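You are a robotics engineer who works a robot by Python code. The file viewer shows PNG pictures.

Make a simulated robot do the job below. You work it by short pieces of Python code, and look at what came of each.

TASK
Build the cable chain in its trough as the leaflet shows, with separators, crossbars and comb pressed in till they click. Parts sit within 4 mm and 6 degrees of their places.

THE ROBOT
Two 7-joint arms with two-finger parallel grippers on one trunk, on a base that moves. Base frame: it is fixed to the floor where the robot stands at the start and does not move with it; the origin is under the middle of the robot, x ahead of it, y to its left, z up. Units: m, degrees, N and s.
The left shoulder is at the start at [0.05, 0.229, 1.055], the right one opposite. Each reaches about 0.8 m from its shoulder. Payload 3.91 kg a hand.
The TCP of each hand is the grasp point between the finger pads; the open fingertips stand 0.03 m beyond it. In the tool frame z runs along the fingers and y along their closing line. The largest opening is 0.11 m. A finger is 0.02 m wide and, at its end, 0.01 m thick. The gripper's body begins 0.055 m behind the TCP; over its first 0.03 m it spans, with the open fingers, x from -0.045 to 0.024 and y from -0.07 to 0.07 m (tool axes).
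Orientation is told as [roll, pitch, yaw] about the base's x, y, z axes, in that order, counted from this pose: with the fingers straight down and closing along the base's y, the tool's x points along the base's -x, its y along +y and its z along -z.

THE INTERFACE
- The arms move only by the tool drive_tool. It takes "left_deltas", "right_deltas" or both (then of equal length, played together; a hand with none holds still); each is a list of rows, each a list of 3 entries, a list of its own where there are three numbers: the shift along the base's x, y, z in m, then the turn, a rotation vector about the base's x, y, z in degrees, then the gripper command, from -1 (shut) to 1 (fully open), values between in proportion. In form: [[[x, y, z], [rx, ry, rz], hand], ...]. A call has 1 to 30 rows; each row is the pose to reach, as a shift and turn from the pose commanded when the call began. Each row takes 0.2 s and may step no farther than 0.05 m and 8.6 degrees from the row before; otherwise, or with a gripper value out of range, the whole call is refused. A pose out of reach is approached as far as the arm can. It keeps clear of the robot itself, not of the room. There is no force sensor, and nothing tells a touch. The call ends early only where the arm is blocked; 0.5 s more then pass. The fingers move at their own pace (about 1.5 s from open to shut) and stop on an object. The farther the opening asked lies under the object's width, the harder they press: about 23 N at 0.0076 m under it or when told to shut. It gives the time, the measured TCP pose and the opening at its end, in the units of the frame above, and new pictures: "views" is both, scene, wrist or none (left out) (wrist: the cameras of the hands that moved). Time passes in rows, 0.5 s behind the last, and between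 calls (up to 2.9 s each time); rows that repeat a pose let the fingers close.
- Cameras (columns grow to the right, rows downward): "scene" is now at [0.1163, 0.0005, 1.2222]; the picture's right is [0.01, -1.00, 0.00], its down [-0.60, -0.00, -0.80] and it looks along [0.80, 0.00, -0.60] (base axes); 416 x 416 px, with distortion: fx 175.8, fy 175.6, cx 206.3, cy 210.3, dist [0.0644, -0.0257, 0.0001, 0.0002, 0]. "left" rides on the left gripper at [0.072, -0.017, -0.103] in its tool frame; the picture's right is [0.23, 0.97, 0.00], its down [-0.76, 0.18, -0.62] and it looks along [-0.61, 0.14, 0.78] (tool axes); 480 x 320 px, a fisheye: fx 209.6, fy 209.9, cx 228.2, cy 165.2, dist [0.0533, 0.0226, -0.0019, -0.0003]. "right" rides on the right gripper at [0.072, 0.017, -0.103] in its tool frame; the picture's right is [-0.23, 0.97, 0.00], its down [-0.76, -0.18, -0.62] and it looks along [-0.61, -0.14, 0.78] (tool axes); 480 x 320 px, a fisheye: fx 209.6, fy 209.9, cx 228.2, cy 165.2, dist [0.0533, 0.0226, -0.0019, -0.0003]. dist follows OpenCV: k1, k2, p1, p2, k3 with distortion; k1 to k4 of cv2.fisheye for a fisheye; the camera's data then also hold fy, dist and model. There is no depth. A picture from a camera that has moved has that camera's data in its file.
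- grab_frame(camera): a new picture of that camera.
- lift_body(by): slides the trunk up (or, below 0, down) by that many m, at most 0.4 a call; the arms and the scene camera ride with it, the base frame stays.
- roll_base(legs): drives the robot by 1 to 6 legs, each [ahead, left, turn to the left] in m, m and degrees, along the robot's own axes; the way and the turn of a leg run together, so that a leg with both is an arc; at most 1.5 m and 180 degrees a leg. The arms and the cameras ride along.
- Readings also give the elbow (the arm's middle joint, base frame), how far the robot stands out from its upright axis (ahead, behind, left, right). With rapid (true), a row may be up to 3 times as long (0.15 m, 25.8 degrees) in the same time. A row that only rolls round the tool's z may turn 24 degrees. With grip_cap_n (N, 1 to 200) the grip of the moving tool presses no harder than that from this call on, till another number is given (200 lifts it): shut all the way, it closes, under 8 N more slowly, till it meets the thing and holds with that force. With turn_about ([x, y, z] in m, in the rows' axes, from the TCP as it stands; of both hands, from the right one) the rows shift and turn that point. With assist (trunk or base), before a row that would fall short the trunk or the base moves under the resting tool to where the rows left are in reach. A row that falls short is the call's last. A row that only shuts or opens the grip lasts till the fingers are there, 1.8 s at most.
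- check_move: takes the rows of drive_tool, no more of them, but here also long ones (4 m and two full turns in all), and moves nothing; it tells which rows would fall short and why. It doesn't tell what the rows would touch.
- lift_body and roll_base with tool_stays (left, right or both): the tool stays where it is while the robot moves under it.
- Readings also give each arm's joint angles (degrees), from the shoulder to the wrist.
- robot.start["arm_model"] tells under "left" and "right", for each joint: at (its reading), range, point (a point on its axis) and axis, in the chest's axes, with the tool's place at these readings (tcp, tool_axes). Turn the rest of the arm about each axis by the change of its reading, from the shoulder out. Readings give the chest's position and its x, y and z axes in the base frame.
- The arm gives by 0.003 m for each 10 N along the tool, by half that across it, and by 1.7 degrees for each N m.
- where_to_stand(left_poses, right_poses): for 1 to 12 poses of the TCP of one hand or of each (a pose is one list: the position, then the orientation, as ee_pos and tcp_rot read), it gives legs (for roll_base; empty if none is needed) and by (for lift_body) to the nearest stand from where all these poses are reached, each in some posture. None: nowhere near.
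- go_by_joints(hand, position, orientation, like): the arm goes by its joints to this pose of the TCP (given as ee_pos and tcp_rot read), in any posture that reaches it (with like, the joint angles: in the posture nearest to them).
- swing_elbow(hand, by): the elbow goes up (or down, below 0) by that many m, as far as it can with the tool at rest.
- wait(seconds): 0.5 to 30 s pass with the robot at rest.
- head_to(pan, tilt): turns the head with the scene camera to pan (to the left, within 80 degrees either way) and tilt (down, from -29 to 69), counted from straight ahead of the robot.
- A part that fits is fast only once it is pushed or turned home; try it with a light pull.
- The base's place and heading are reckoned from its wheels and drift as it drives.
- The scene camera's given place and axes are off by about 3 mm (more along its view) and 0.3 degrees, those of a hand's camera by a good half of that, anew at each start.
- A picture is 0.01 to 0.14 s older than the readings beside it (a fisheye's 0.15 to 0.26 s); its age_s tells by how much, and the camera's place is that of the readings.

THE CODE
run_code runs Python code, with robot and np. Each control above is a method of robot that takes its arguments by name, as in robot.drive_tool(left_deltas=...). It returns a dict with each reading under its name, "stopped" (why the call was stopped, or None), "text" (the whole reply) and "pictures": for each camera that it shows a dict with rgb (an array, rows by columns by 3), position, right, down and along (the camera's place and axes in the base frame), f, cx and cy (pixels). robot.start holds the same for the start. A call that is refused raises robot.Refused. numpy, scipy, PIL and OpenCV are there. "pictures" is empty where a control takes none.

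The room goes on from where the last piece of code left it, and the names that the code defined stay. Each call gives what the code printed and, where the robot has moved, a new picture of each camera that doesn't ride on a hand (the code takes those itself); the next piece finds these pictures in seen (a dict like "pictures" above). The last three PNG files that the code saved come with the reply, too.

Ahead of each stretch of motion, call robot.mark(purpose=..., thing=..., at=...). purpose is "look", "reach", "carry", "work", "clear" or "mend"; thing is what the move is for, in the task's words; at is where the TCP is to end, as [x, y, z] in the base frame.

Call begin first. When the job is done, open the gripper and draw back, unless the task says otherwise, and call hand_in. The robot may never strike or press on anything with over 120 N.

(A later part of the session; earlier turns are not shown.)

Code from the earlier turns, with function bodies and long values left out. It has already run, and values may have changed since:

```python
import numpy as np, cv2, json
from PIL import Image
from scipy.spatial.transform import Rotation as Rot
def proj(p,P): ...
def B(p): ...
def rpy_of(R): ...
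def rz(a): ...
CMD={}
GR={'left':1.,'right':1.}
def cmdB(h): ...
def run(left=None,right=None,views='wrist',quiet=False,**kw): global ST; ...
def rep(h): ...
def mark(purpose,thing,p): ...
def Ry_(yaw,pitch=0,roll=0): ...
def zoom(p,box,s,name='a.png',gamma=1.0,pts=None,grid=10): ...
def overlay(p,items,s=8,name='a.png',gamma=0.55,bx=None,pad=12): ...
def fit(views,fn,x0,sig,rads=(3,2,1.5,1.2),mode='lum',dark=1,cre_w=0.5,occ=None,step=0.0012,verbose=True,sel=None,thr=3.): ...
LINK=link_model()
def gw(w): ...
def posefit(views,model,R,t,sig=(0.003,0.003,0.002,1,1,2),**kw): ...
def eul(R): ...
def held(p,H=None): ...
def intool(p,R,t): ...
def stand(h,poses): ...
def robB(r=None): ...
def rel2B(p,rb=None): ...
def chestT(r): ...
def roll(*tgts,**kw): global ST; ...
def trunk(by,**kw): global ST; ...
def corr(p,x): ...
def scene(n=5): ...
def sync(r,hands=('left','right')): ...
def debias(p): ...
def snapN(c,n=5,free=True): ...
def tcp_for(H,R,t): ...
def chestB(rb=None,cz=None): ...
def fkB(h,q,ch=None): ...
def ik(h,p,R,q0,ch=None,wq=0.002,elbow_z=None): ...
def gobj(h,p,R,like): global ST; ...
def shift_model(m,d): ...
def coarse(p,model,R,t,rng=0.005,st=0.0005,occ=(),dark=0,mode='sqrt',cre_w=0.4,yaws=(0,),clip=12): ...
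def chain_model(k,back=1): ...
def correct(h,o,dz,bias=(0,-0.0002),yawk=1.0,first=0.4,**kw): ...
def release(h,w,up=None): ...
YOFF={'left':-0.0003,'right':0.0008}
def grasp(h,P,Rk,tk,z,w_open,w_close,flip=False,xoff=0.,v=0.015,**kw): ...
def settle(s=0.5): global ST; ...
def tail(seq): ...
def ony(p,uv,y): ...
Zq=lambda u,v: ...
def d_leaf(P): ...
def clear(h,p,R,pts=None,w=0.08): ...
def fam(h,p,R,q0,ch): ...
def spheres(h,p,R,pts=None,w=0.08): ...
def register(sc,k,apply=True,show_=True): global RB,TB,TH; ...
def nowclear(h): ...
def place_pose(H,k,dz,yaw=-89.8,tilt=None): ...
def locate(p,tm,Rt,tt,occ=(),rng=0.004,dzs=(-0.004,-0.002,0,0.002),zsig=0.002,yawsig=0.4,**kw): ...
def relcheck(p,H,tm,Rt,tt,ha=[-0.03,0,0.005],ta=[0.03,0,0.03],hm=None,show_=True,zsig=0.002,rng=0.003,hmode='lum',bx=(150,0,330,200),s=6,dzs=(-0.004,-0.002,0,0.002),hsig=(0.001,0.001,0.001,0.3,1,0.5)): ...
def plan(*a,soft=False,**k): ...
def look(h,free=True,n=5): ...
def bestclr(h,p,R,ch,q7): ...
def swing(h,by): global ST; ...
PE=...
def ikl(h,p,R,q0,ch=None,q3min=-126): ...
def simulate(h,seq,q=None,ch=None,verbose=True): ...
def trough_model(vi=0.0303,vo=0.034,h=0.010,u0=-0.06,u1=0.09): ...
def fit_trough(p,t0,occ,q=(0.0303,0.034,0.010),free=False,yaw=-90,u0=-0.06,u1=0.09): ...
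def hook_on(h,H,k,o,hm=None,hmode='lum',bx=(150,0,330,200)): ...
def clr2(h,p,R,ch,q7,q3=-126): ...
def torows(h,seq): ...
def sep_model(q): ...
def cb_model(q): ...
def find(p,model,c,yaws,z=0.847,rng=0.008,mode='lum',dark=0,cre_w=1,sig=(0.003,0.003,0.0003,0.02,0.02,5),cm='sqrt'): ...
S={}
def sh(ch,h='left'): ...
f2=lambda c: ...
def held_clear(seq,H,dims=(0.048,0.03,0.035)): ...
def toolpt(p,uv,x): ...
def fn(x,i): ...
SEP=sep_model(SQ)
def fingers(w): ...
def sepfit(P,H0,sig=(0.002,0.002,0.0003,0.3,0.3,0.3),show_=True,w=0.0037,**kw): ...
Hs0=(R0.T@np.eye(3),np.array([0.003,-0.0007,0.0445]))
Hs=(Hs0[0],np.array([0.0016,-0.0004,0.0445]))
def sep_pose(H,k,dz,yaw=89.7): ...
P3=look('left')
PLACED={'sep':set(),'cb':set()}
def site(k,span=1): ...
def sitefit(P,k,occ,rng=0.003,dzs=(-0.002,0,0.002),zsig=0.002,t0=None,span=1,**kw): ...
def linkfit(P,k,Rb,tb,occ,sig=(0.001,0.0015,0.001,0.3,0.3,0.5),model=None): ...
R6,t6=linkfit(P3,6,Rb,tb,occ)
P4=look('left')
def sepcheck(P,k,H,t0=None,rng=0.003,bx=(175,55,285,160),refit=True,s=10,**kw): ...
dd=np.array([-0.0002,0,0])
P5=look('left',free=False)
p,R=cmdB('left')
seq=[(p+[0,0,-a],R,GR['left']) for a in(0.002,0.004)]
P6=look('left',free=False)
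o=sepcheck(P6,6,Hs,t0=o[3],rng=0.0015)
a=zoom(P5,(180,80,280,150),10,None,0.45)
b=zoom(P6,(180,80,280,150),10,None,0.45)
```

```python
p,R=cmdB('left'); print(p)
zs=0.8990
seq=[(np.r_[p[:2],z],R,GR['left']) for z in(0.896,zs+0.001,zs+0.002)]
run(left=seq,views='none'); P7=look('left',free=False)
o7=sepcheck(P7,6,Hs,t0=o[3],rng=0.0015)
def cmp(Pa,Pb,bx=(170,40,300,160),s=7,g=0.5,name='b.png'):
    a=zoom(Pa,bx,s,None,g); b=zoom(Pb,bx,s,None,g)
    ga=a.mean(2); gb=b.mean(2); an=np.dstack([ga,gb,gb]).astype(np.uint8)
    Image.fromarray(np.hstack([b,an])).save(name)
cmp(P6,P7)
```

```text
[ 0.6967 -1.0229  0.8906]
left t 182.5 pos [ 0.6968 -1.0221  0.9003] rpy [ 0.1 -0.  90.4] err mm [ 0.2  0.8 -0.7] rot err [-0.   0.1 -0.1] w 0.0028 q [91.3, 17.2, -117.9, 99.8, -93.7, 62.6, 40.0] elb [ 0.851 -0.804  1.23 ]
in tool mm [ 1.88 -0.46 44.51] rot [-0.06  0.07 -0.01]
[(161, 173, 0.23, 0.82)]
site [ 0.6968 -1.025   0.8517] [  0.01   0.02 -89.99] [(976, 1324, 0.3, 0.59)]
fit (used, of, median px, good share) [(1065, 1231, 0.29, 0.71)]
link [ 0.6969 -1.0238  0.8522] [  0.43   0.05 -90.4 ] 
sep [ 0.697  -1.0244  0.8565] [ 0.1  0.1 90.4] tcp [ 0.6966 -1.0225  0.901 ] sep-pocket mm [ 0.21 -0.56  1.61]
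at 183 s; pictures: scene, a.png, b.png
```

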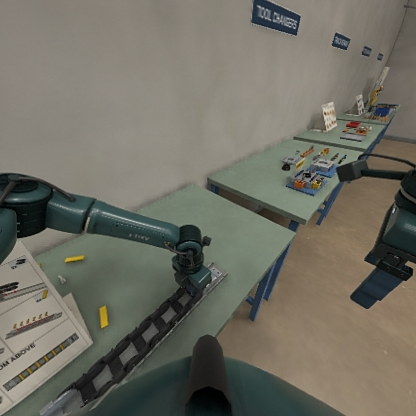

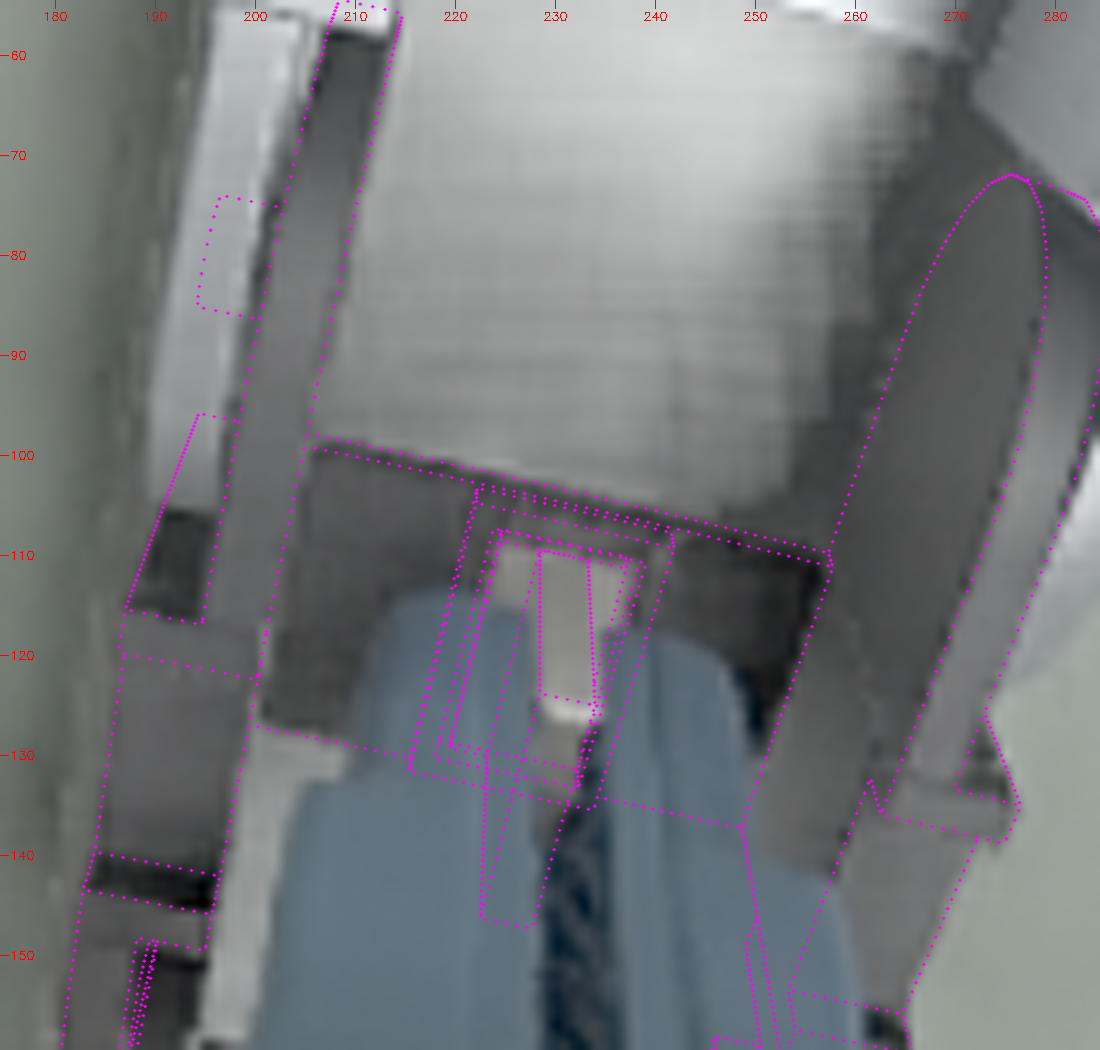

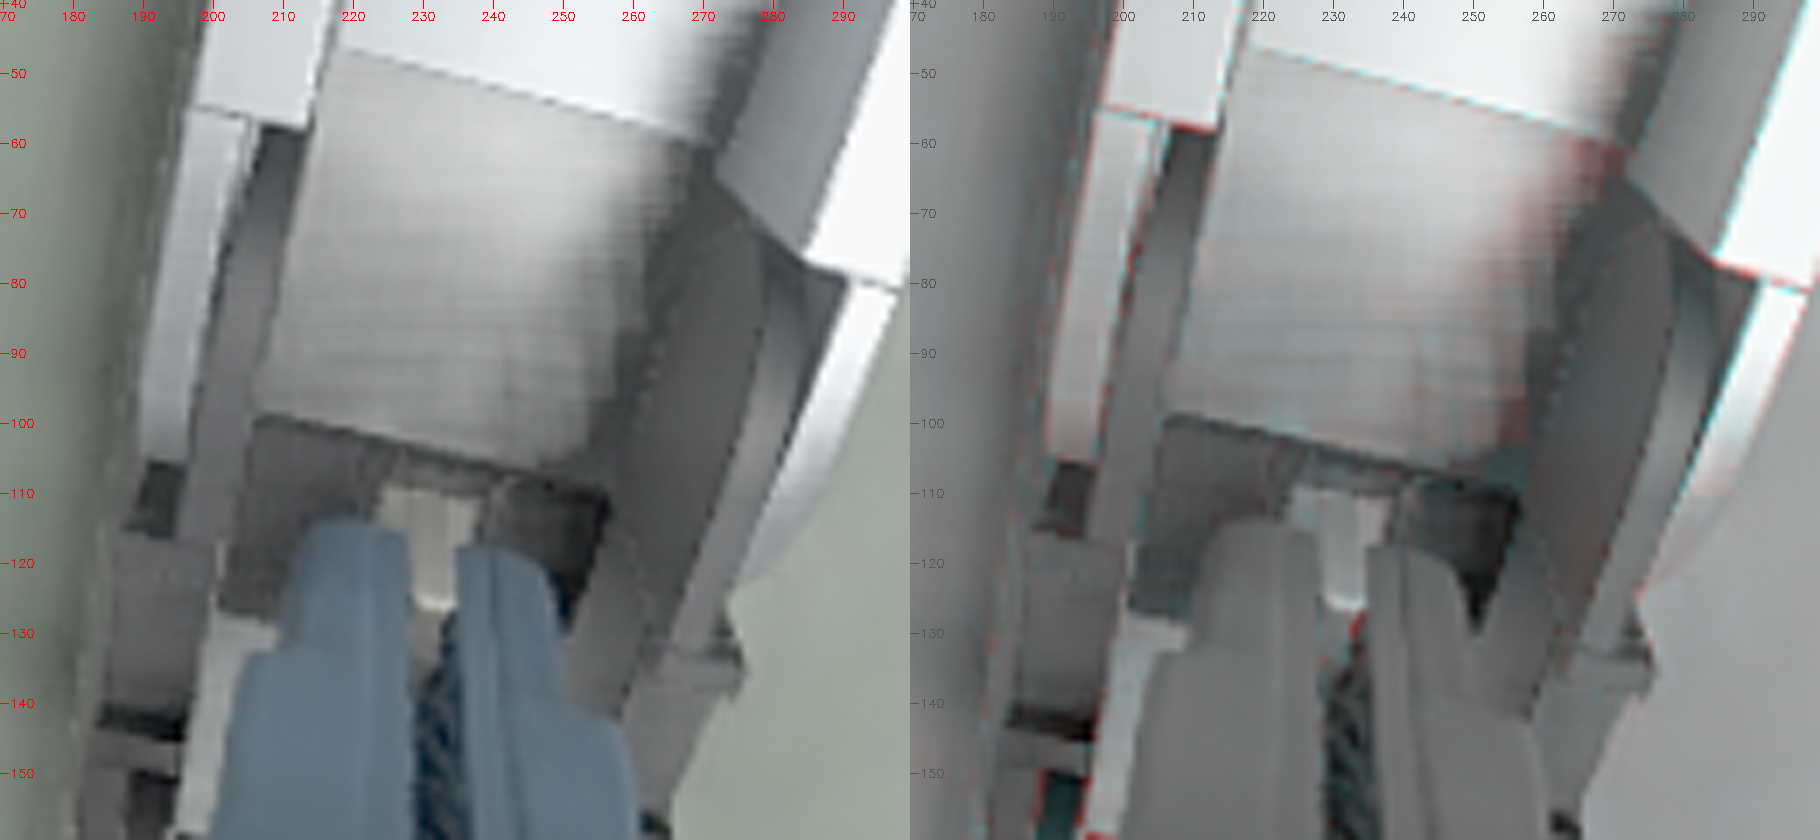

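```python
PLACED['sep'].add(6)
sc8=scene(9)
ims=[]
c=np.array([1.040,-0.760,0.857])
for nm in ['sc8','PS1','P2','PD','PE','PF','PG','V1']:
    p=globals()[nm]; uv=proj(p,[c])[0]; d=np.linalg.norm(c-p['position']); print(nm,uv.round(1),round(d,3),p['position'].round(3))
    H,W=p['rgb'].shape[:2]
    if 16<uv[0]<W-16 and 16<uv[1]<H-16:
        im=zoom(p,(int(uv[0])-16,int(uv[1])-16,int(uv[0])+16,int(uv[1])+16),12,None,0.8); cv2.putText(im,nm,(200,370),0,1,(255,0,0),2); ims.append(im)
while len(ims)%4: ims.append(ims[0]*0)
Image.fromarray(np.vstack([np.hstack(ims[i:i+4]) for i in range(0,len(ims),4)])).save('a.png')
print(S)
```

```text
[ 0.6267,  0.7793, -0.0005],
       [ 0.0019, -0.0021, -1.    ]]), 'cmd': (array([ 1.1279, -0.9542,  0.9251]), array([[-0.7771,  0.6293,  0.    ],
       [ 0.6293,  0.7771,  0.    ],
       [ 0.    ,  0.    , -1.    ]])), 'hand': 'right', 'w': 0.0903, 'raw': (array([ 1.0826, -0.897 ,  1.0289]), array([[ 0.7881,  0.4834,  0.3812],
       [ 0.6156, -0.6164, -0.491 ],
       [-0.0024,  0.6216, -0.7833]]), array([ 1.1271, -0.9542,  0.9251]), array([[-0.7793,  0.6266, -0.0022],
       [ 0.6266,  0.7793, -0.0027],
       [ 0.    , -0.0035, -1.    ]]))}, array([[ 0.9146, -0.4044, -0.    ],
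       [ 0.4044,  0.9146,  0.    ],
       [-0.    , -0.    ,  1.    ]]), array([ 1.0041, -0.976 ,  0.8494])), 'c': ({'position': array([ 1.1579, -0.5083,  1.0209]), 'right': array([-0.4588, -0.8858, -0.0701]), 'down': array([-0.5201,  0.2037,  0.8295]), 'along': array([-0.7205,  0.417 , -0.5541]), 'f': 209.6, 'cx': 228.2, 'cy': 165.2, 'fy': 209.9, 'dist': array([ 0.0533,  0.0226, -0.0019, -0.0003]), 'model': 'fisheye', 'age_s': 0.207, 'rgb': array([[[0, 0, 0],
        [0, 1, 0],
        [0, 0, 0],
        ...,
        [1, 1, 1],
        [0, 0, 0],
        [1, 1, 0]],

       [[0, 0, 0],
        [0, 0, 0],
        [1, 0, 1],
        ...,
        [0, 0, 0],
        [0, 0, 0],
        [0, 0, 0]],

       [[0, 0, 0],
        [0, 0, 0],
        [0, 0, 0],
        ...,
        [0, 0, 0],
        [0, 0, 0],
        [0, 1, 0]],

       ...,

       [[0, 0, 0],
        [0, 0, 0],
        [0, 0, 0],
        ...,
        [0, 0, 0],
        [0, 0, 0],
        [0, 0, 0]],

       [[0, 0, 0],
        [0, 0, 0],
        [0, 0, 1],
        ...,
        [0, 0, 0],
        [0, 0, 0],
        [0, 0, 0]],

       [[0, 0, 0],
        [0, 0, 0],
        [0, 0, 0],
        ...,
        [0, 0, 1],
        [0, 0, 0],
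        [0, 0, 0]]], shape=(320, 480, 3), dtype=uint8), 'f32': array([[[0.4, 0.2, 0.2],
        [0.2, 0.6, 0.4],
        [0. , 0. , 0. ],
        ...,
        [0.6, 0.6, 0.6],
        [0.4, 0.4, 0.2],
        [0.6, 1. , 0.4]],

       [[0.2, 0. , 0.2],
        [0.4, 0.2, 0.4],
        [0.6, 0.4, 0.8],
        ...,
        [0.2, 0.4, 0.4],
        [0.2, 0.2, 0.2],
        [0.2, 0.4, 0.2]],

       [[0.2, 0.4, 0. ],
        [0.4, 0.4, 0. ],
        [0.2, 0. , 0.2],
        ...,
        [0. , 0.2, 0.2],
        [0.2, 0.2, 0. ],
        [0.2, 0.6, 0.2]],

       ...,

       [[0.2, 0. , 0. ],
        [0.4, 0.2, 0.2],
        [0.4, 0.2, 0.4],
        ...,
        [0.2, 0.2, 0.2],
        [0. , 0. , 0.2],
        [0. , 0.2, 0. ]],

       [[0. , 0.2, 0.2],
        [0.2, 0. , 0.2],
        [0.4, 0.4, 0.6],
        ...,
        [0.2, 0. , 0. ],
        [0.2, 0. , 0.4],
        [0. , 0.2, 0.2]],

       [[0. , 0. , 0.2],
        [0.2, 0.2, 0. ],
        [0.2, 0.2, 0.4],
        ...,
        [0.4, 0.2, 0.6],
        [0.2, 0.4, 0.4],
        [0.4, 0. , 0.2]]], shape=(320, 480, 3), dtype=float32), 'tcp': array([ 1.0698, -0.4566,  0.9454]), 'R': array([[ 0.7282, -0.6428, -0.2378],
       [-0.6114, -0.7661,  0.1984],
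       [-0.3097,  0.0009, -0.9508]]), 'cmd': (array([ 1.0693, -0.456 ,  0.9451]), array([[ 0.7286, -0.6428, -0.2367],
       [-0.6113, -0.766 ,  0.1986],
       [-0.309 ,  0.    , -0.9511]])), 'hand': 'left', 'w': 0.0898, 'raw': (array([ 1.1582, -0.5089,  1.0204]), array([[-0.4592, -0.5208, -0.7197],
       [-0.8856,  0.2042,  0.4172],
       [-0.0703,  0.8289, -0.5549]]), array([ 1.0701, -0.4567,  0.9463]), array([[ 0.7281, -0.6424, -0.2391],
       [-0.611 , -0.7664,  0.1984],
       [-0.3107,  0.0017, -0.9505]]))}, array([[ 0.7972,  0.6037, -0.    ],
       [-0.6037,  0.7972,  0.    ],
       [ 0.    , -0.    ,  1.    ]]), array([ 1.0996, -0.3652,  0.847 ])), 'd': ({'position': array([ 1.1579, -0.5083,  1.0209]), 'right': array([-0.4588, -0.8858, -0.0701]), 'down': array([-0.5201,  0.2037,  0.8295]), 'along': array([-0.7205,  0.417 , -0.5541]), 'f': 209.6, 'cx': 228.2, 'cy': 165.2, 'fy': 209.9, 'dist': array([ 0.0533,  0.0226, -0.0019, -0.0003]), 'model': 'fisheye', 'age_s': 0.207, 'rgb': array([[[0, 0, 0],
        [0, 1, 0],
        [0, 0, 0],
        ...,
        [1, 1, 1],
        [0, 0, 0],
        [1, 1, 0]],

       [[0, 0, 0],
        [0, 0, 0],
        [1, 0, 1],
        ...,
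        [0, 0, 0],
        [0, 0, 0],
        [0, 0, 0]],

       [[0, 0, 0],
        [0, 0, 0],
        [0, 0, 0],
        ...,
        [0, 0, 0],
        [0, 0, 0],
        [0, 1, 0]],

       ...,

       [[0, 0, 0],
        [0, 0, 0],
        [0, 0, 0],
        ...,
        [0, 0, 0],
        [0, 0, 0],
        [0, 0, 0]],

       [[0, 0, 0],
        [0, 0, 0],
        [0, 0, 1],
        ...,
        [0, 0, 0],
        [0, 0, 0],
        [0, 0, 0]],

       [[0, 0, 0],
        [0, 0, 0],
        [0, 0, 0],
        ...,
        [0, 0, 1],
        [0, 0, 0],
        [0, 0, 0]]], shape=(320, 480, 3), dtype=uint8), 'f32': array([[[0.4, 0.2, 0.2],
        [0.2, 0.6, 0.4],
        [0. , 0. , 0. ],
        ...,
        [0.6, 0.6, 0.6],
        [0.4, 0.4, 0.2],
        [0.6, 1. , 0.4]],

       [[0.2, 0. , 0.2],
        [0.4, 0.2, 0.4],
        [0.6, 0.4, 0.8],
        ...,
        [0.2, 0.4, 0.4],
        [0.2, 0.2, 0.2],
        [0.2, 0.4, 0.2]],

       [[0.2, 0.4, 0. ],
        [0.4, 0.4, 0. ],
        [0.2, 0. , 0.2],
        ...,
        [0. , 0.2, 0.2],
        [0.2, 0.2, 0. ],
        [0.2, 0.6, 0.2]],

       ...,

       [[0.2, 0. , 0. ],
        [0.4, 0.2, 0.2],
        [0.4, 0.2, 0.4],
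        ...,
        [0.2, 0.2, 0.2],
        [0. , 0. , 0.2],
        [0. , 0.2, 0. ]],

       [[0. , 0.2, 0.2],
        [0.2, 0. , 0.2],
        [0.4, 0.4, 0.6],
        ...,
        [0.2, 0. , 0. ],
        [0.2, 0. , 0.4],
        [0. , 0.2, 0.2]],

       [[0. , 0. , 0.2],
        [0.2, 0.2, 0. ],
        [0.2, 0.2, 0.4],
        ...,
        [0.4, 0.2, 0.6],
        [0.2, 0.4, 0.4],
        [0.4, 0. , 0.2]]], shape=(320, 480, 3), dtype=float32), 'tcp': array([ 1.0698, -0.4566,  0.9454]), 'R': array([[ 0.7282, -0.6428, -0.2378],
       [-0.6114, -0.7661,  0.1984],
       [-0.3097,  0.0009, -0.9508]]), 'cmd': (array([ 1.0693, -0.456 ,  0.9451]), array([[ 0.7286, -0.6428, -0.2367],
       [-0.6113, -0.766 ,  0.1986],
       [-0.309 ,  0.    , -0.9511]])), 'hand': 'left', 'w': 0.0898, 'raw': (array([ 1.1582, -0.5089,  1.0204]), array([[-0.4592, -0.5208, -0.7197],
       [-0.8856,  0.2042,  0.4172],
       [-0.0703,  0.8289, -0.5549]]), array([ 1.0701, -0.4567,  0.9463]), array([[ 0.7281, -0.6424, -0.2391],
       [-0.611 , -0.7664,  0.1984],
       [-0.3107,  0.0017, -0.9505]]))}, array([[ 0.7154, -0.6988, -0.    ],
       [ 0.6988,  0.7154,  0.    ],
       [ 0.    , -0.    ,  1.    ]]), array([ 1.0684, -0.271 ,  0.847 ])), 'e': ({'position': array([ 0.7166, -0.6728,  1.0532]), 'right': array([-0.9734, -0.2292, -0.0026]), 'down': array([-0.1807,  0.7604,  0.6238]), 'along': array([-0.141 ,  0.6076, -0.7815]), 'f': 209.6, 'cx': 228.2, 'cy': 165.2, 'fy': 209.9, 'dist': array([ 0.0533,  0.0226, -0.0019, -0.0003]), 'model': 'fisheye', 'age_s': 0.19, 'rgb': array([[[0, 0, 0],
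        [0, 0, 0],
        [0, 0, 0],
        ...,
        [1, 1, 2],
        [1, 1, 2],
        [1, 0, 1]],

       [[0, 0, 0],
        [0, 0, 0],
        [1, 1, 1],
        ...,
        [1, 0, 1],
        [0, 0, 0],
        [0, 0, 0]],

       [[0, 0, 0],
        [1, 1, 1],
        [0, 0, 1],
        ...,
        [2, 1, 2],
        [1, 1, 0],
        [0, 0, 0]],

       ...,

       [[0, 0, 0],
        [0, 0, 0],
        [0, 0, 0],
        ...,
        [0, 0, 0],
        [0, 0, 0],
        [1, 0, 1]],

       [[0, 0, 0],
        [0, 0, 0],
        [0, 0, 0],
        ...,
        [0, 0, 0],
        [0, 0, 0],
        [0, 0, 0]],

       [[0, 1, 0],
        [0, 1, 0],
        [0, 0, 0],
        ...,
        [0, 0, 0],
        [0, 0, 0],
        [0, 0, 0]]], shape=(320, 480, 3), dtype=uint8)}, array([[ 0.9884, -0.1521,  0.    ],
       [ 0.1521,  0.9884,  0.    ],
       [-0.    , -0.    ,  1.    ]]), array([ 0.7513, -0.5488,  0.847 ]))}
at 183 s; pictures: a.png
```

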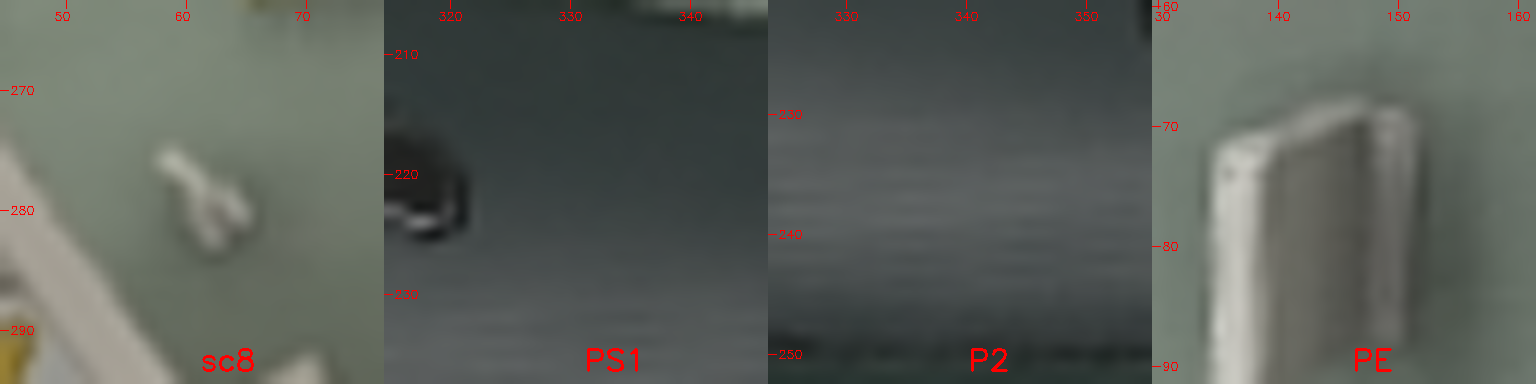

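```python
print(PE['position'],PE['tcp'],rpy_of(PE['R']))
Ra_,ta_=find(PE,SEP,(1.045,-0.757),range(-20,60,4),rng=0.008)
a=overlay(PE,[(SEP,Ra_,ta_)],s=14,name=None,gamma=0.8,bx=(125,58,165,105))
b=zoom(PE,(125,58,165,105),14,None,0.8)
Rs,ts=find(sc8,SEP,(1.037,-0.762),[eul(Ra_)[2]],rng=0.008,sig=(0.003,0.003,0.0003,0.02,0.02,1))
c=overlay(sc8,[(SEP,Rs,ts)],s=14,name=None,gamma=0.8,bx=(42,256,82,303))
Image.fromarray(np.hstack([a,b,c])).save('a.png')
Rr,tr=register(sc8,6,show_=False)
```

```text
[ 0.9983 -0.7034  1.0388] [ 1.0582 -0.6832  0.9286] [0.0312 6.1993 2.9475]
found [ 1.0435 -0.763   0.847 ] 5.7 [(243, 256, 0.2, 0.8)]
found [ 1.0422 -0.7619  0.847 ] 5.9 [(197, 208, 0.2, 0.9)]
fit (used, of, median px, good share) [(2312, 3327, 0.25, 0.66)]
chain at [ 0.6959 -0.7252  0.8503] [ -0.0088   0.0291 -90.0779]
at 183 s; pictures: a.png
```

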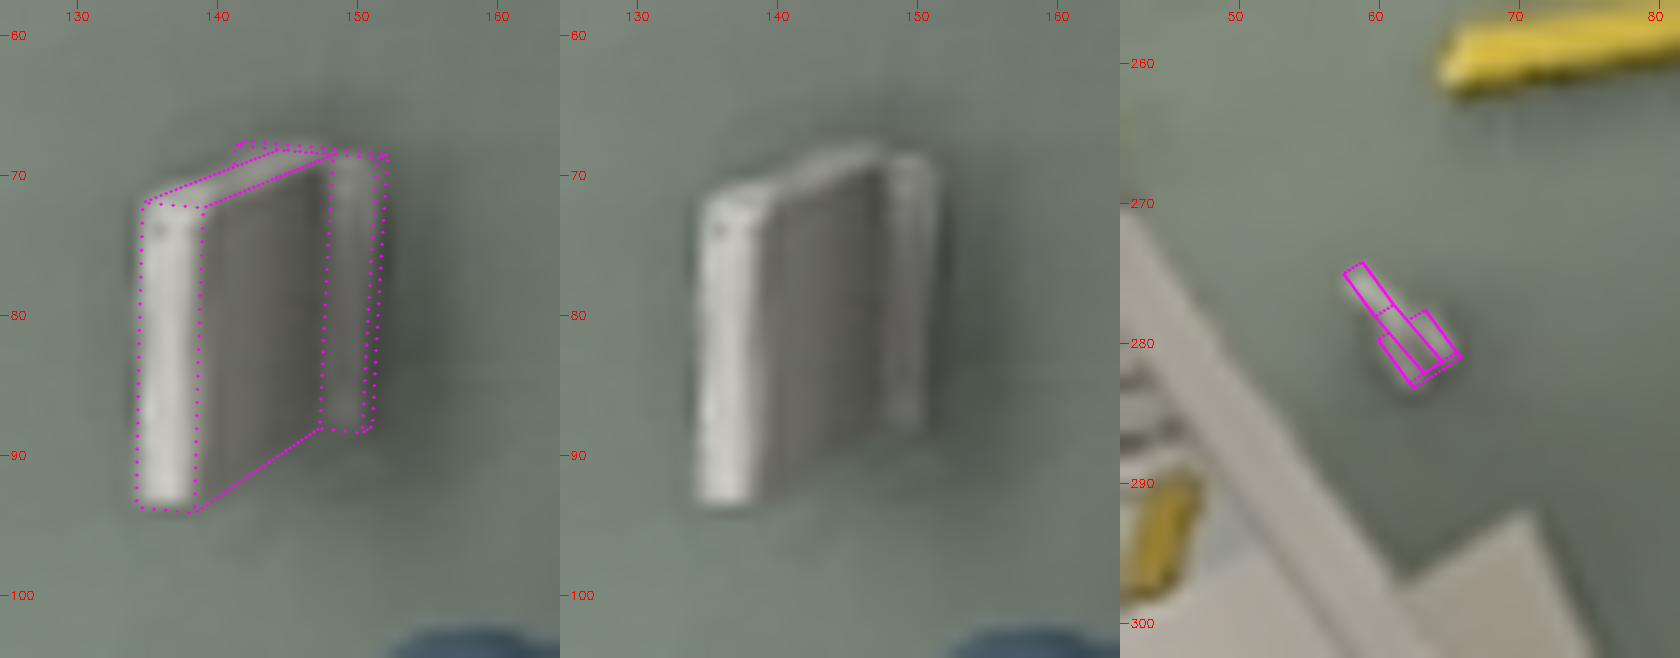

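```python
ta=np.array([1.0425,-0.762,0.847]); ch=chestB()
def seppose(t,yaw,tilt,back=0.,zt=0.0445):
    R=Ry_(yaw,tilt); return t+[0,0,0.019]-R@np.array([0.0016,YOFF['left'],zt-0.019+back]),R
for yaw in(5.8,185.8):
    for tilt in(-24,-18,-12,-6,0,6,12,18,24):
        p,R=seppose(ta,yaw,tilt)
        print(yaw,tilt,[clr2('left',p,R,ch,-90 if yaw<90 else 90,q3) for q3 in(-126,-112)])
```

```text
5.8 -24 [(-0.042, 'fore', [93, 69, -125, 99, -123, 57, -81], 0.187), (-0.041, 'fore', [82, 71, -111, 99, -125, 61, -83], 0.187)]
5.8 -18 [(-0.034, 'fore', [94, 69, -125, 95, -112, 56, -89], 0.18), (-0.039, 'fore', [83, 71, -111, 95, -115, 60, -91], 0.18)]
5.8 -12 [(-0.02, 'fore', [95, 68, -125, 90, -102, 56, -98], 0.169), (-0.024, 'fore', [84, 70, -111, 90, -105, 60, -99], 0.169)]
5.8 -6 [(-0.007, 'fore', [95, 66, -125, 85, -91, 57, -107], 0.159), (-0.013, 'fore', [85, 68, -111, 85, -95, 61, -107], 0.159)]
5.8 0 [(0.004, 'fore', [94, 64, -125, 79, -81, 59, -116], 0.148), (-0.004, 'fore', [85, 67, -111, 79, -86, 63, -115], 0.148)]
5.8 6 [(0.012, 'fore', [93, 62, -125, 72, -71, 62, -124], 0.127), (0.002, 'fore', [84, 64, -111, 72, -78, 66, -123], 0.127)]
5.8 12 [(0.016, 'fore', [91, 59, -125, 64, -62, 66, -132], 0.104), (0.005, 'fore', [83, 61, -111, 64, -70, 71, -130], 0.104)]
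5.8 18 [(0.014, 'fore', [88, 56, -125, 55, -54, 72, -139], 0.083), (0.005, 'fore', [81, 58, -111, 55, -62, 76, -136], 0.083)]
5.8 24 [(0.007, 'fore', [83, 51, -123, 44, -47, 80, -145], 0.062), (-0.001, 'fore', [79, 53, -111, 44, -56, 83, -143], 0.062)]
185.8 -24 [(0.008, 'fore', [84, 52, -123, 46, -48, 79, 35], 0.045), (-0.0, 'fore', [79, 53, -111, 46, -56, 82, 37], 0.045)]
185.8 -18 [(0.015, 'fore', [88, 56, -125, 56, -54, 72, 41], 0.055), (0.005, 'fore', [81, 58, -111, 56, -63, 76, 43], 0.055)]
185.8 -12 [(0.015, 'fore', [91, 59, -125, 65, -62, 66, 48], 0.068), (0.005, 'fore', [83, 62, -111, 65, -70, 71, 50], 0.068)]
185.8 -6 [(0.011, 'fore', [93, 62, -125, 73, -71, 62, 56], 0.081), (0.002, 'fore', [84, 64, -111, 73, -78, 66, 57], 0.081)]
185.8 0 [(0.003, 'fore', [94, 65, -125, 80, -81, 59, 64], 0.095), (-0.005, 'fore', [85, 67, -111, 80, -87, 63, 65], 0.095)]
185.8 6 [(-0.008, 'fore', [95, 66, -125, 86, -91, 57, 73], 0.111), (-0.014, 'fore', [85, 68, -111, 86, -96, 61, 72], 0.111)]
185.8 12 [(-0.022, 'fore', [95, 68, -125, 91, -102, 56, 82], 0.127), (-0.026, 'fore', [84, 70, -111, 91, -105, 60, 80], 0.127)]
185.8 18 [(-0.036, 'fore', [94, 68, -125, 95, -113, 56, 90], 0.143), (-0.041, 'fore', [83, 70, -111, 95, -115, 60, 88], 0.143)]
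185.8 24 [(-0.043, 'fore', [92, 69, -125, 99, -123, 57, 99], 0.16), (-0.042, 'fore', [81, 71, -111, 99, -125, 61, 96], 0.16)]
at 183 s; pictures: none, as the robot has not moved
```

```python
for tilt in(-18,-15,-12,-9):
    p,R=seppose(ta,185.8,tilt); print(tilt,[clr2('left',p,R,ch,50,q3) for q3 in(-126,-134,-142)])
pg,Rg=seppose(ta,185.8,-13); ph=pg+[0,0,0.035]
p,R=cmdB('left'); p0=np.r_[p[:2],0.8992]
g=gw(0.012)
CMDs=CMD['left']; CMD['left']=(B(p0),CMD['left'][1])
seq=plan('left',[(p0+[0,0,0.035],R,g),(p0+[0.03,0.01,0.075],None,g),(ph+[-0.01,-0.03,0.05],Rg,gw(0.024)),(ph,Rg,gw(0.024))],v=0.04,rnd=0.02)
o_=simulate('left',seq); print([round(float(a[3][0]),3) for a in o_]); print([int(a[0][2]) for a in o_])
CMD['left']=CMDs
print(pg,ph)
```

```text
-18 [(0.015, 'fore', [88, 56, -125, 56, -54, 72, 41], 0.055), (0.02, 'fore', [92, 54, -133, 56, -49, 70, 39], 0.055), (0.024, 'fore', [94, 53, -139, 56, -44, 68, 38], 0.055)]
-15 [(0.016, 'fore', [90, 58, -125, 61, -58, 69, 44], 0.061), (0.021, 'fore', [94, 56, -133, 61, -53, 67, 43], 0.061), (0.025, 'fore', [97, 54, -140, 61, -48, 65, 41], 0.061)]
-12 [(0.015, 'fore', [91, 59, -125, 65, -62, 66, 48], 0.068), (0.02, 'fore', [95, 58, -133, 65, -57, 64, 47], 0.068), (0.025, 'fore', [99, 56, -141, 65, -52, 61, 45], 0.068)]
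-9 [(0.013, 'fore', [92, 61, -125, 69, -67, 64, 52], 0.074), (0.019, 'fore', [97, 59, -133, 69, -62, 61, 51], 0.074), (0.023, 'fore', [101, 57, -141, 69, -57, 59, 49], 0.074)]
sim: rows 18 max ik err 0.0 | leaflet clr 0.03 fore row 17 | wall 0.066 cam | end q [  94.   63. -121.   68.  -66.   73.   50.] elbow [ 0.893 -0.565  1.233]
[0.081, 0.092, 0.098, 0.095, 0.092, 0.09, 0.087, 0.074, 0.062, 0.049, 0.039, 0.032, 0.031, 0.04, 0.053, 0.053, 0.036, 0.03]
[-116, -114, -113, -114, -115, -116, -117, -117, -118, -118, -119, -119, -119, -119, -120, -120, -120, -121]
[ 1.0467 -0.7622  0.8912] [ 1.0467 -0.7622  0.9262]
at 183 s; pictures: none, as the robot has not moved
```

```python
mark('clear','separator',p0+[0,0,0.035])
run(left=[(p0,R,GR['left']),(p0,R,g)],views='none')
mark('reach','separator',pg)
seq=plan('left',[(p0+[0,0,0.035],R,g),(p0+[0.03,0.01,0.075],None,g),(ph+[-0.01,-0.03,0.05],Rg,gw(0.024)),(ph,Rg,gw(0.024))],v=0.04,rnd=0.02)
run(left=seq,views='none'); nowclear('left'); P1=look('left')
Rk,tk=find(P1,SEP,ta[:2],[5.8],rng=0.004)
overlay(P1,[(SEP,Rk,tk)],s=8,bx=(170,50,290,160),gamma=0.7)
```

```text
left t 183.7 pos [ 0.696  -1.023   0.8988] rpy [ 0.  -0.1 90.4] err mm [-0.7 -0.2 -0.4] rot err [ 0.1  0.  -0.1] w 0.0124 q [91.1, 17.1, -118.0, 99.6, -93.8, 62.5, 39.9] elb [ 0.849 -0.805  1.229]
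left t 187.8 pos [ 1.0465 -0.76    0.928 ] rpy [   0.2  -13.1 -174.2] err mm [-0.2  2.1  1.8] rot err [-0.2  0.1  0. ] w 0.0239 q [92.8, 63.3, -119.7, 67.7, -66.6, 73.5, 49.7] elb [ 0.889 -0.566  1.233]
clear now 0.031 fore wall 0.064 cam
found [ 1.0422 -0.7624  0.847 ] 5.6 [(258, 270, 0.28, 0.79)]
at 188 s; pictures: scene, a.png
```

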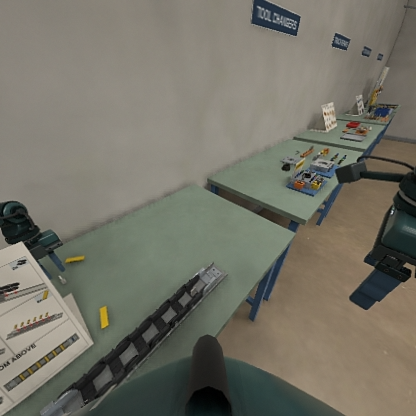

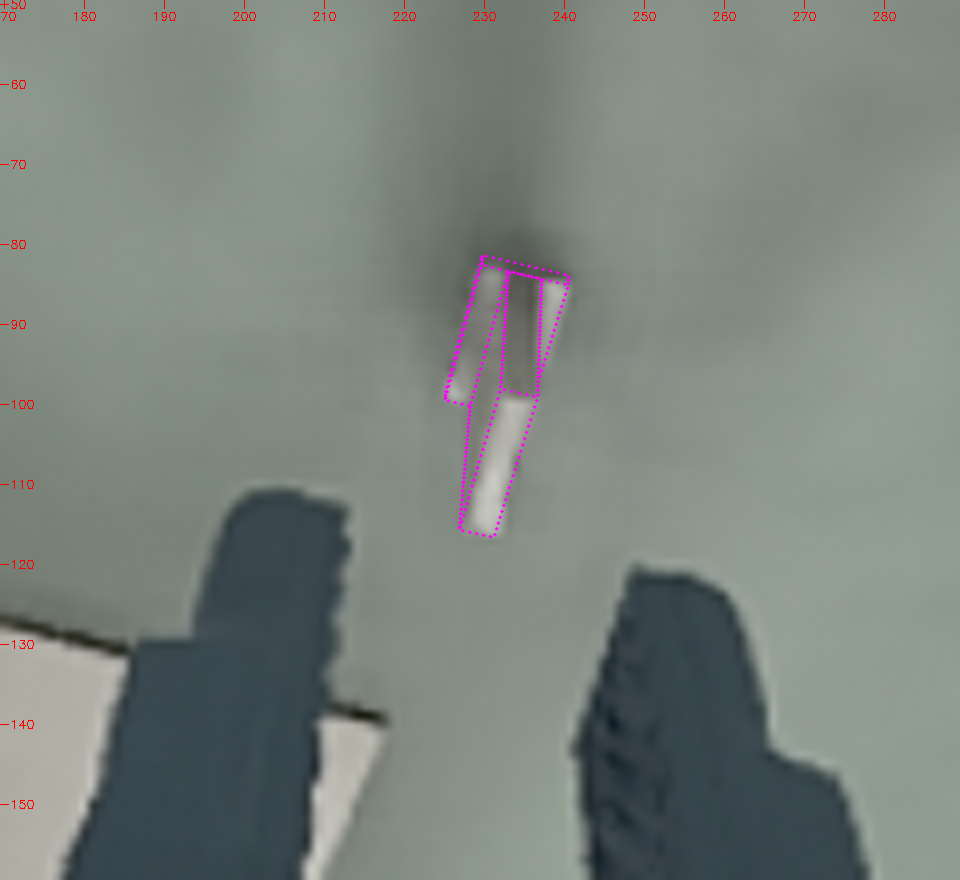

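```python
def pick(h,P,tcp,Rt,w_open,w_close,v=0.015,sim=True,**kw):
    """go to the TCP pose as found in the frame of picture P, and close"""
    p,R=cmdB(h); tgt=p+(tcp-P['tcp'])
    seq=plan(h,[(tgt,Rt,gw(w_open))],v=v)
    if sim: simulate(h,seq)
    seq+=[(tgt,Rt,max(-1,gw(w_close)))]
    return run(**{h:seq},views='none',**kw)
pg,Rg=seppose(tk,180+eul(Rk)[2],-13)
swing('left',0.025); nowclear('left')
pick('left',P1,pg,Rg,0.016,-0.01); nowclear('left')
P2=look('left',free=False)
H0=(Rg.T@rz(180)@Rk,(tk-pg)@Rg); print(H0[1])
Hs=sepfit(P2,H0,sig=(0.0015,0.001,0.0005,0.3,0.5,0.3))
```

```text
None
left t 189.3 pos [ 1.0464 -0.7602  0.9283] rpy [   0.2  -13.  -174.2] err mm [-0.4  1.5  1.7] rot err [-0.2 -0.   0. ] w 0.0239 q [102.1, 60.0, -136.0, 67.9, -57.6, 68.6, 47.1] elb [ 0.89  -0.575  1.258]
clear now 0.042 fore wall 0.065 cam
sim: rows 4 max ik err 0.0 | leaflet clr 0.016 fore row 3 | wall 0.066 cam | end q [  91.   59. -126.   64.  -61.   67.   47.] elbow [ 0.896 -0.583  1.225]
left t 190.8 pos [ 1.0459 -0.7613  0.8908] rpy [   0.2  -13.1 -174.3] err mm [-0.5  2.2  0.5] rot err [-0.2  0.1  0.1] w 0.0029 q [91.4, 59.5, -126.5, 64.2, -60.9, 67.5, 46.6] elb [ 0.895 -0.583  1.222]
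clear now 0.017 fore wall 0.065 cam
[ 0.0059 -0.0006  0.044 ]
fit (used, of, median px, good share) [(170, 219, 0.35, 0.61)]
in tool mm [ 6.78 -0.28 43.74] rot [-0.15  0.16 -0.05]
at 191 s; pictures: scene, a.png
```

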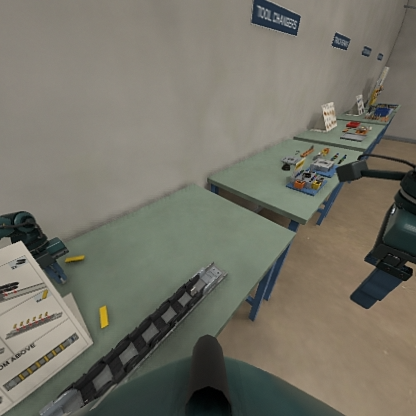

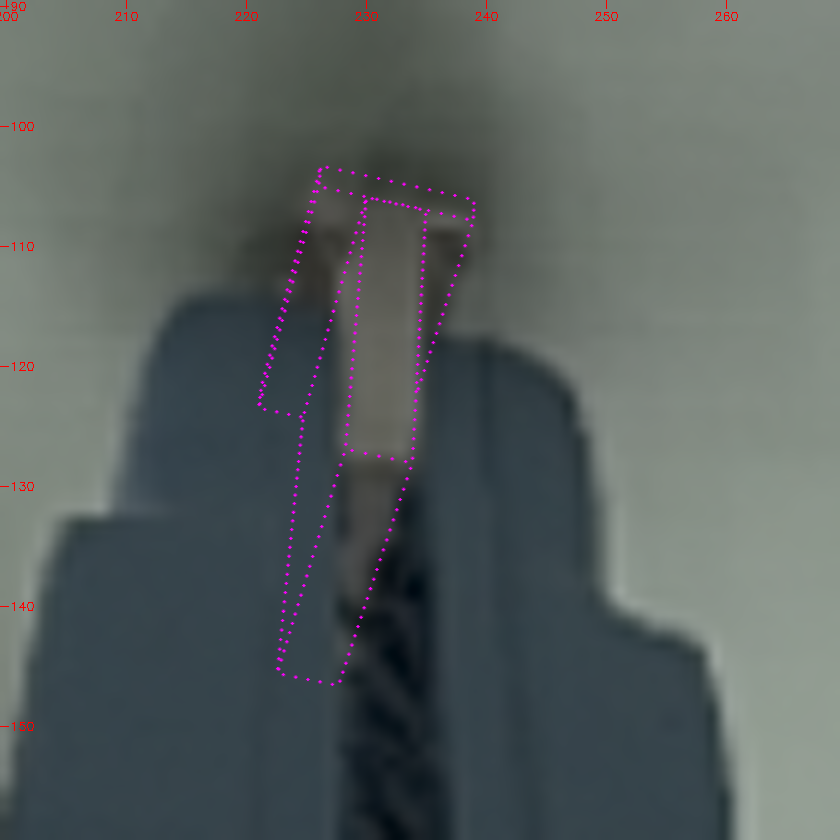

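```python
Hs=(H0[0],np.array([0.0064,-0.0004,0.0439]))
CHo=np.array([0.6966,-0.7245,0.8512])
tp,Rp=sep_pose(Hs,5,0.008); print(tp,rpy_of(Rp))
p,R=cmdB('left')
seq=plan('left',[(p+[0,0,0.035],R),(p+[-0.01,-0.04,0.085],R),(np.r_[tp[:2]+[0.02,0],0.965],Rp),(np.r_[tp[:2],0.94],Rp),(tp,Rp)],v=0.04,rnd=0.015)
o_=simulate('left',seq); print([round(float(a[3][0]),3) for a in o_]); print('held',held_clear(seq,Hs,(0.01,0.005,0.026)))
if min(a[3][0] for a in o_)>0.017:
    mark('carry','separator',tp-[0,0,0.008])
    run(left=seq,views='none'); P3=look('left')
    o=sepcheck(P3,5,Hs)
```

```text
[ 0.6962 -0.9681  0.9061] [  0.     -12.9997  89.6999]
sim: rows 19 max ik err 0.0 | leaflet clr 0.022 fore row 0 | wall 0.066 cam | end q [  94.   17. -121.  102.  -84.   70.   37.] elbow [ 0.851 -0.803  1.243]
[0.022, 0.041, 0.056, 0.057, 0.045, 0.036, 0.033, 0.038, 0.047, 0.059, 0.072, 0.085, 0.097, 0.1, 0.103, 0.106, 0.105, 0.092, 0.087]
held 0.043
left t 195.5 pos [ 0.6953 -0.9683  0.9066] rpy [  0.1 -12.9  89.8] err mm [-0.9 -0.2  0.5] rot err [-0.1  0.1  0.1] w 0.0029 q [93.3, 17.7, -120.5, 102.3, -84.4, 70.6, 37.1] elb [ 0.851 -0.8    1.242]
in tool mm [ 6.97 -0.44 43.78] rot [ 0.03 -0.03  0.03]
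[(207, 227, 0.28, 0.73)]
site [ 0.6953 -0.9641  0.8513] [  0.02   0.01 -90.11] [(1375, 1689, 0.3, 0.66)]
fit (used, of, median px, good share) [(1081, 1267, 0.28, 0.72)]
link [ 0.6954 -0.9638  0.851 ] [  0.22  -0.03 -90.33] 
sep [ 0.6957 -0.9657  0.8622] [ 0.1  0.  89.8] tcp [ 0.6954 -0.9687  0.9065] sep-pocket mm [ 0.37 -1.92  8.55]
at 196 s; pictures: scene, a.png
```

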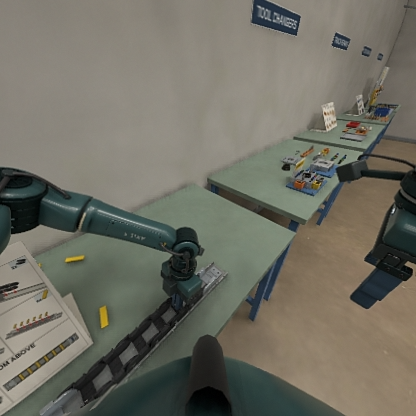

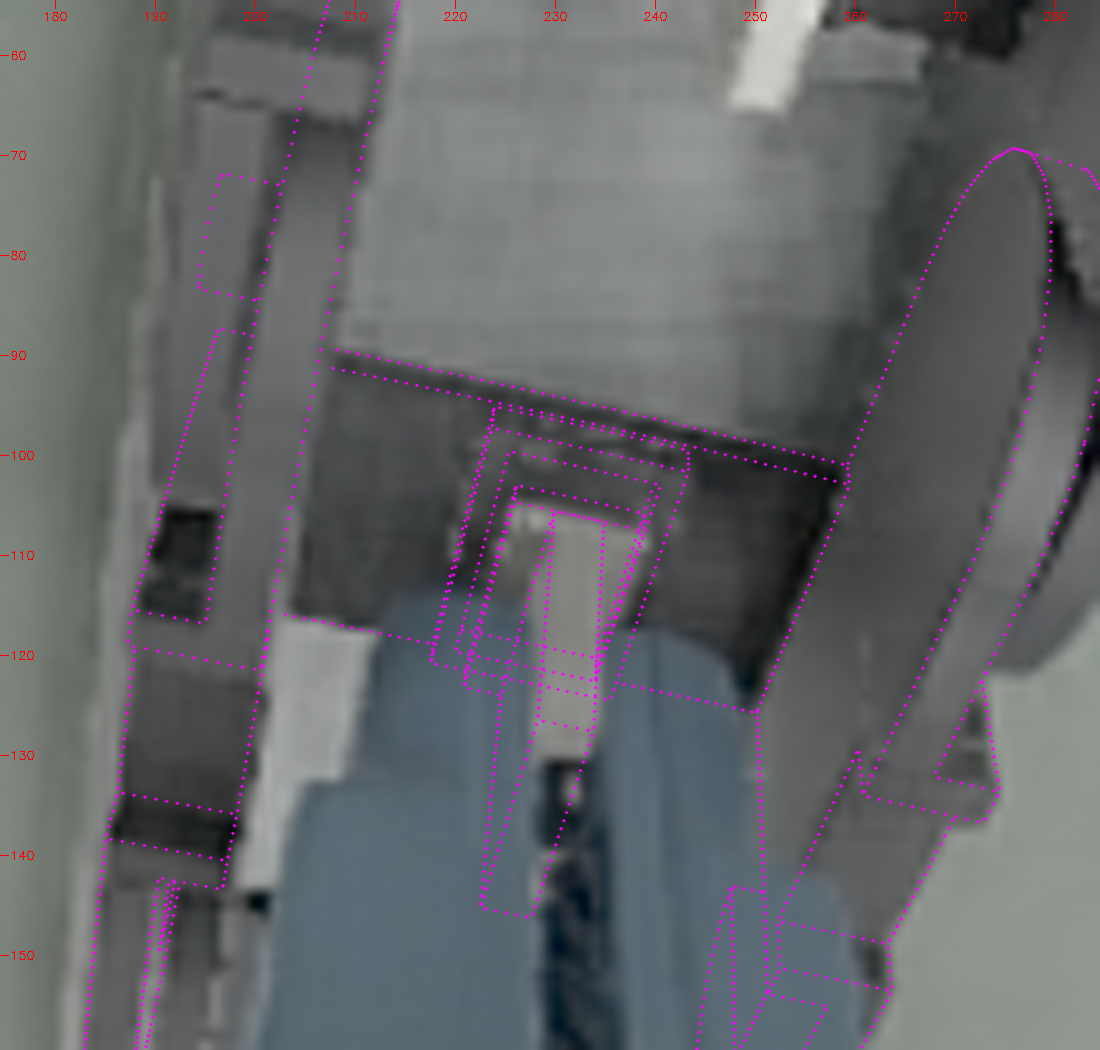

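```python
Rh,th,Rb,tb,d=o
a=zoom(P3,(210,90,255,140),16,None,0.6)
b=overlay(P3,[(SEP,*held(P3,(Hs[0],np.array([0.0058,-0.0005,0.0439]))))],s=16,bx=(210,90,255,140),gamma=0.6,name=None)
Image.fromarray(np.hstack([a,b])).save('a.png')
a=zoom(P3,(200,0,300,80),8,None,0.6)
b=overlay(P3,[(site(6,0),Rb,tb+Rb@[0.06,0,0])],s=8,bx=(200,0,300,80),gamma=0.6,name=None)
Image.fromarray(np.hstack([a,b])).save('b.png')
```

```text
at 196 s; pictures: a.png, b.png
```

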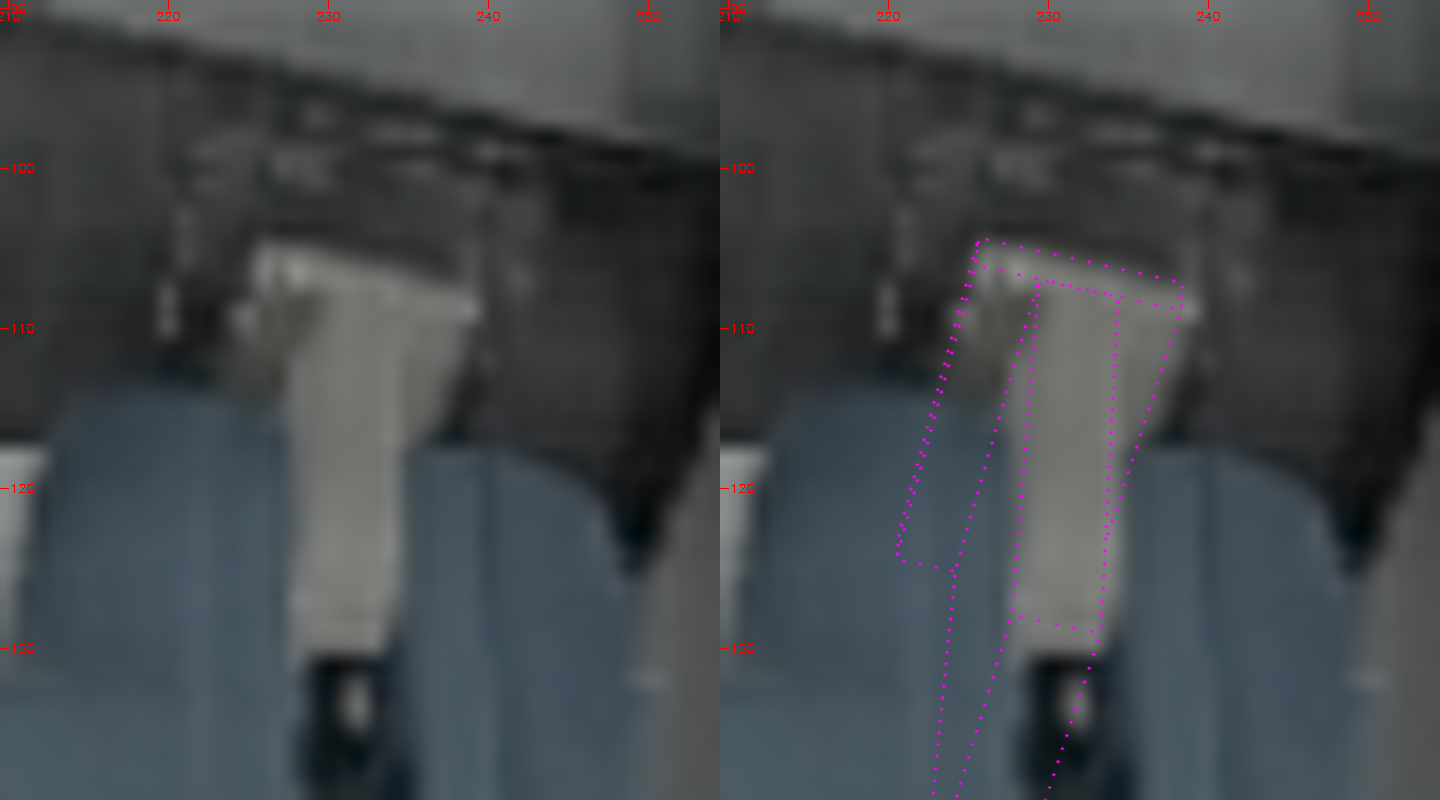

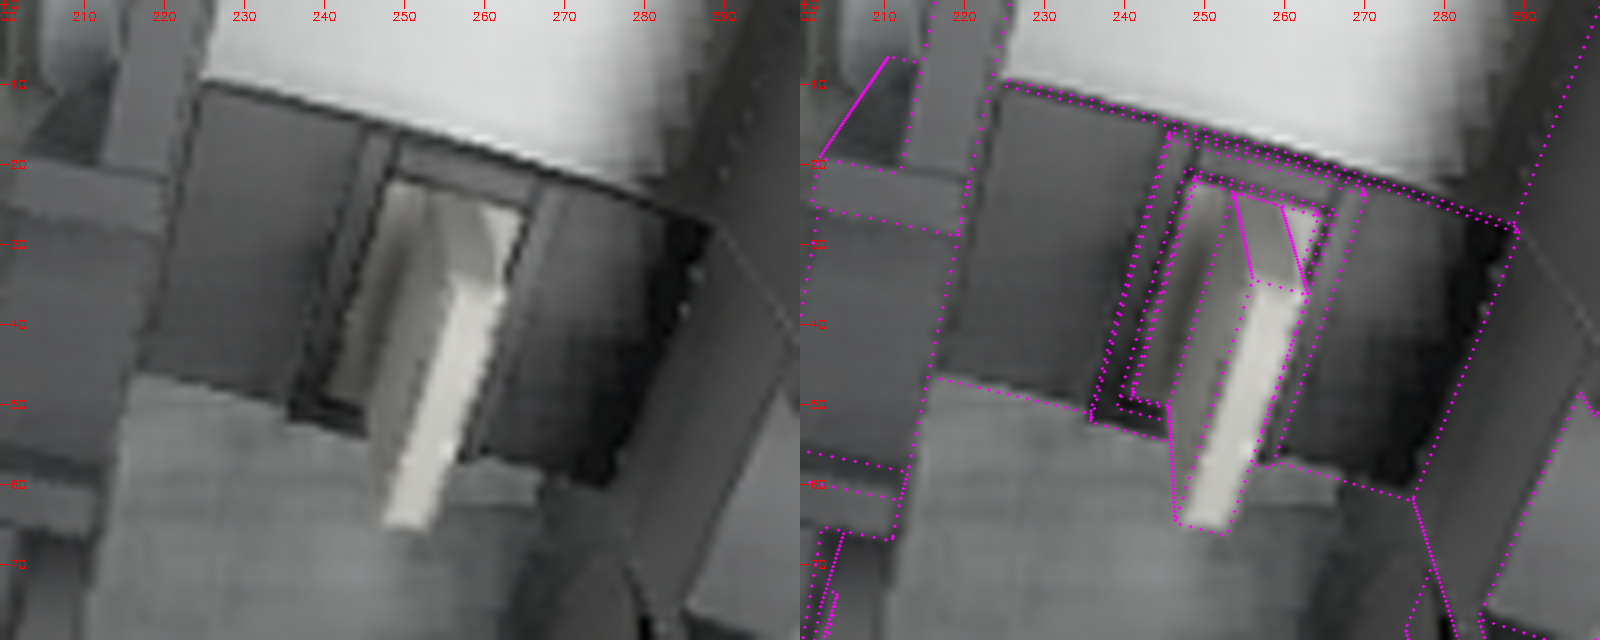

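```python
def sepfit(P,H0,sig=(0.002,0.002,0.0003,0.3,0.3,0.3),show_=True,w=0.0037,dark=-1,cre_w=0,**kw):
    R,t=held(P,H0); F=[(fingers(w),P['R'],P['tcp'])]
    R2,t2=posefit(P,SEP,R,t,sig=sig,rads=(2,1.5,1.2,1),dark=dark,cre_w=cre_w,step=0.0004,occ=lambda i:F,thr=2,**kw)
    H=intool(P,R2,t2); print('in tool mm',(H[1]*1000).round(2),'rot',Rot.from_matrix(H[0]@H0[0].T).as_rotvec(degrees=True).round(2))
    if show_: overlay(P,[(SEP,R2,t2)],s=12,bx=(200,90,270,160),gamma=0.7)
    return H
H_=sepfit(P3,Hs,sig=(0.001,0.0007,0.0003,0.3,0.3,0.3))
H_=sepfit(P4,(Hs0[0],np.array([0.0016,-0.0004,0.0445])),sig=(0.001,0.0007,0.0003,0.3,0.3,0.3),show_=False)
H_=sepfit(P6,(Hs0[0],np.array([0.0016,-0.0004,0.0445])),sig=(0.001,0.0007,0.0003,0.3,0.3,0.3),show_=False)
```

```text
fit (used, of, median px, good share) [(69, 74, 0.31, 0.78)]
in tool mm [ 5.58 -0.18 43.92] rot [0.01 0.02 0.03]
fit (used, of, median px, good share) [(56, 56, 0.17, 0.82)]
in tool mm [ 1.33 -0.37 44.46] rot [0.   0.01 0.02]
fit (used, of, median px, good share) [(55, 55, 0.29, 0.93)]
in tool mm [ 1.13 -0.05 44.42] rot [ 0.02  0.01 -0.01]
at 196 s; pictures: a.png
```

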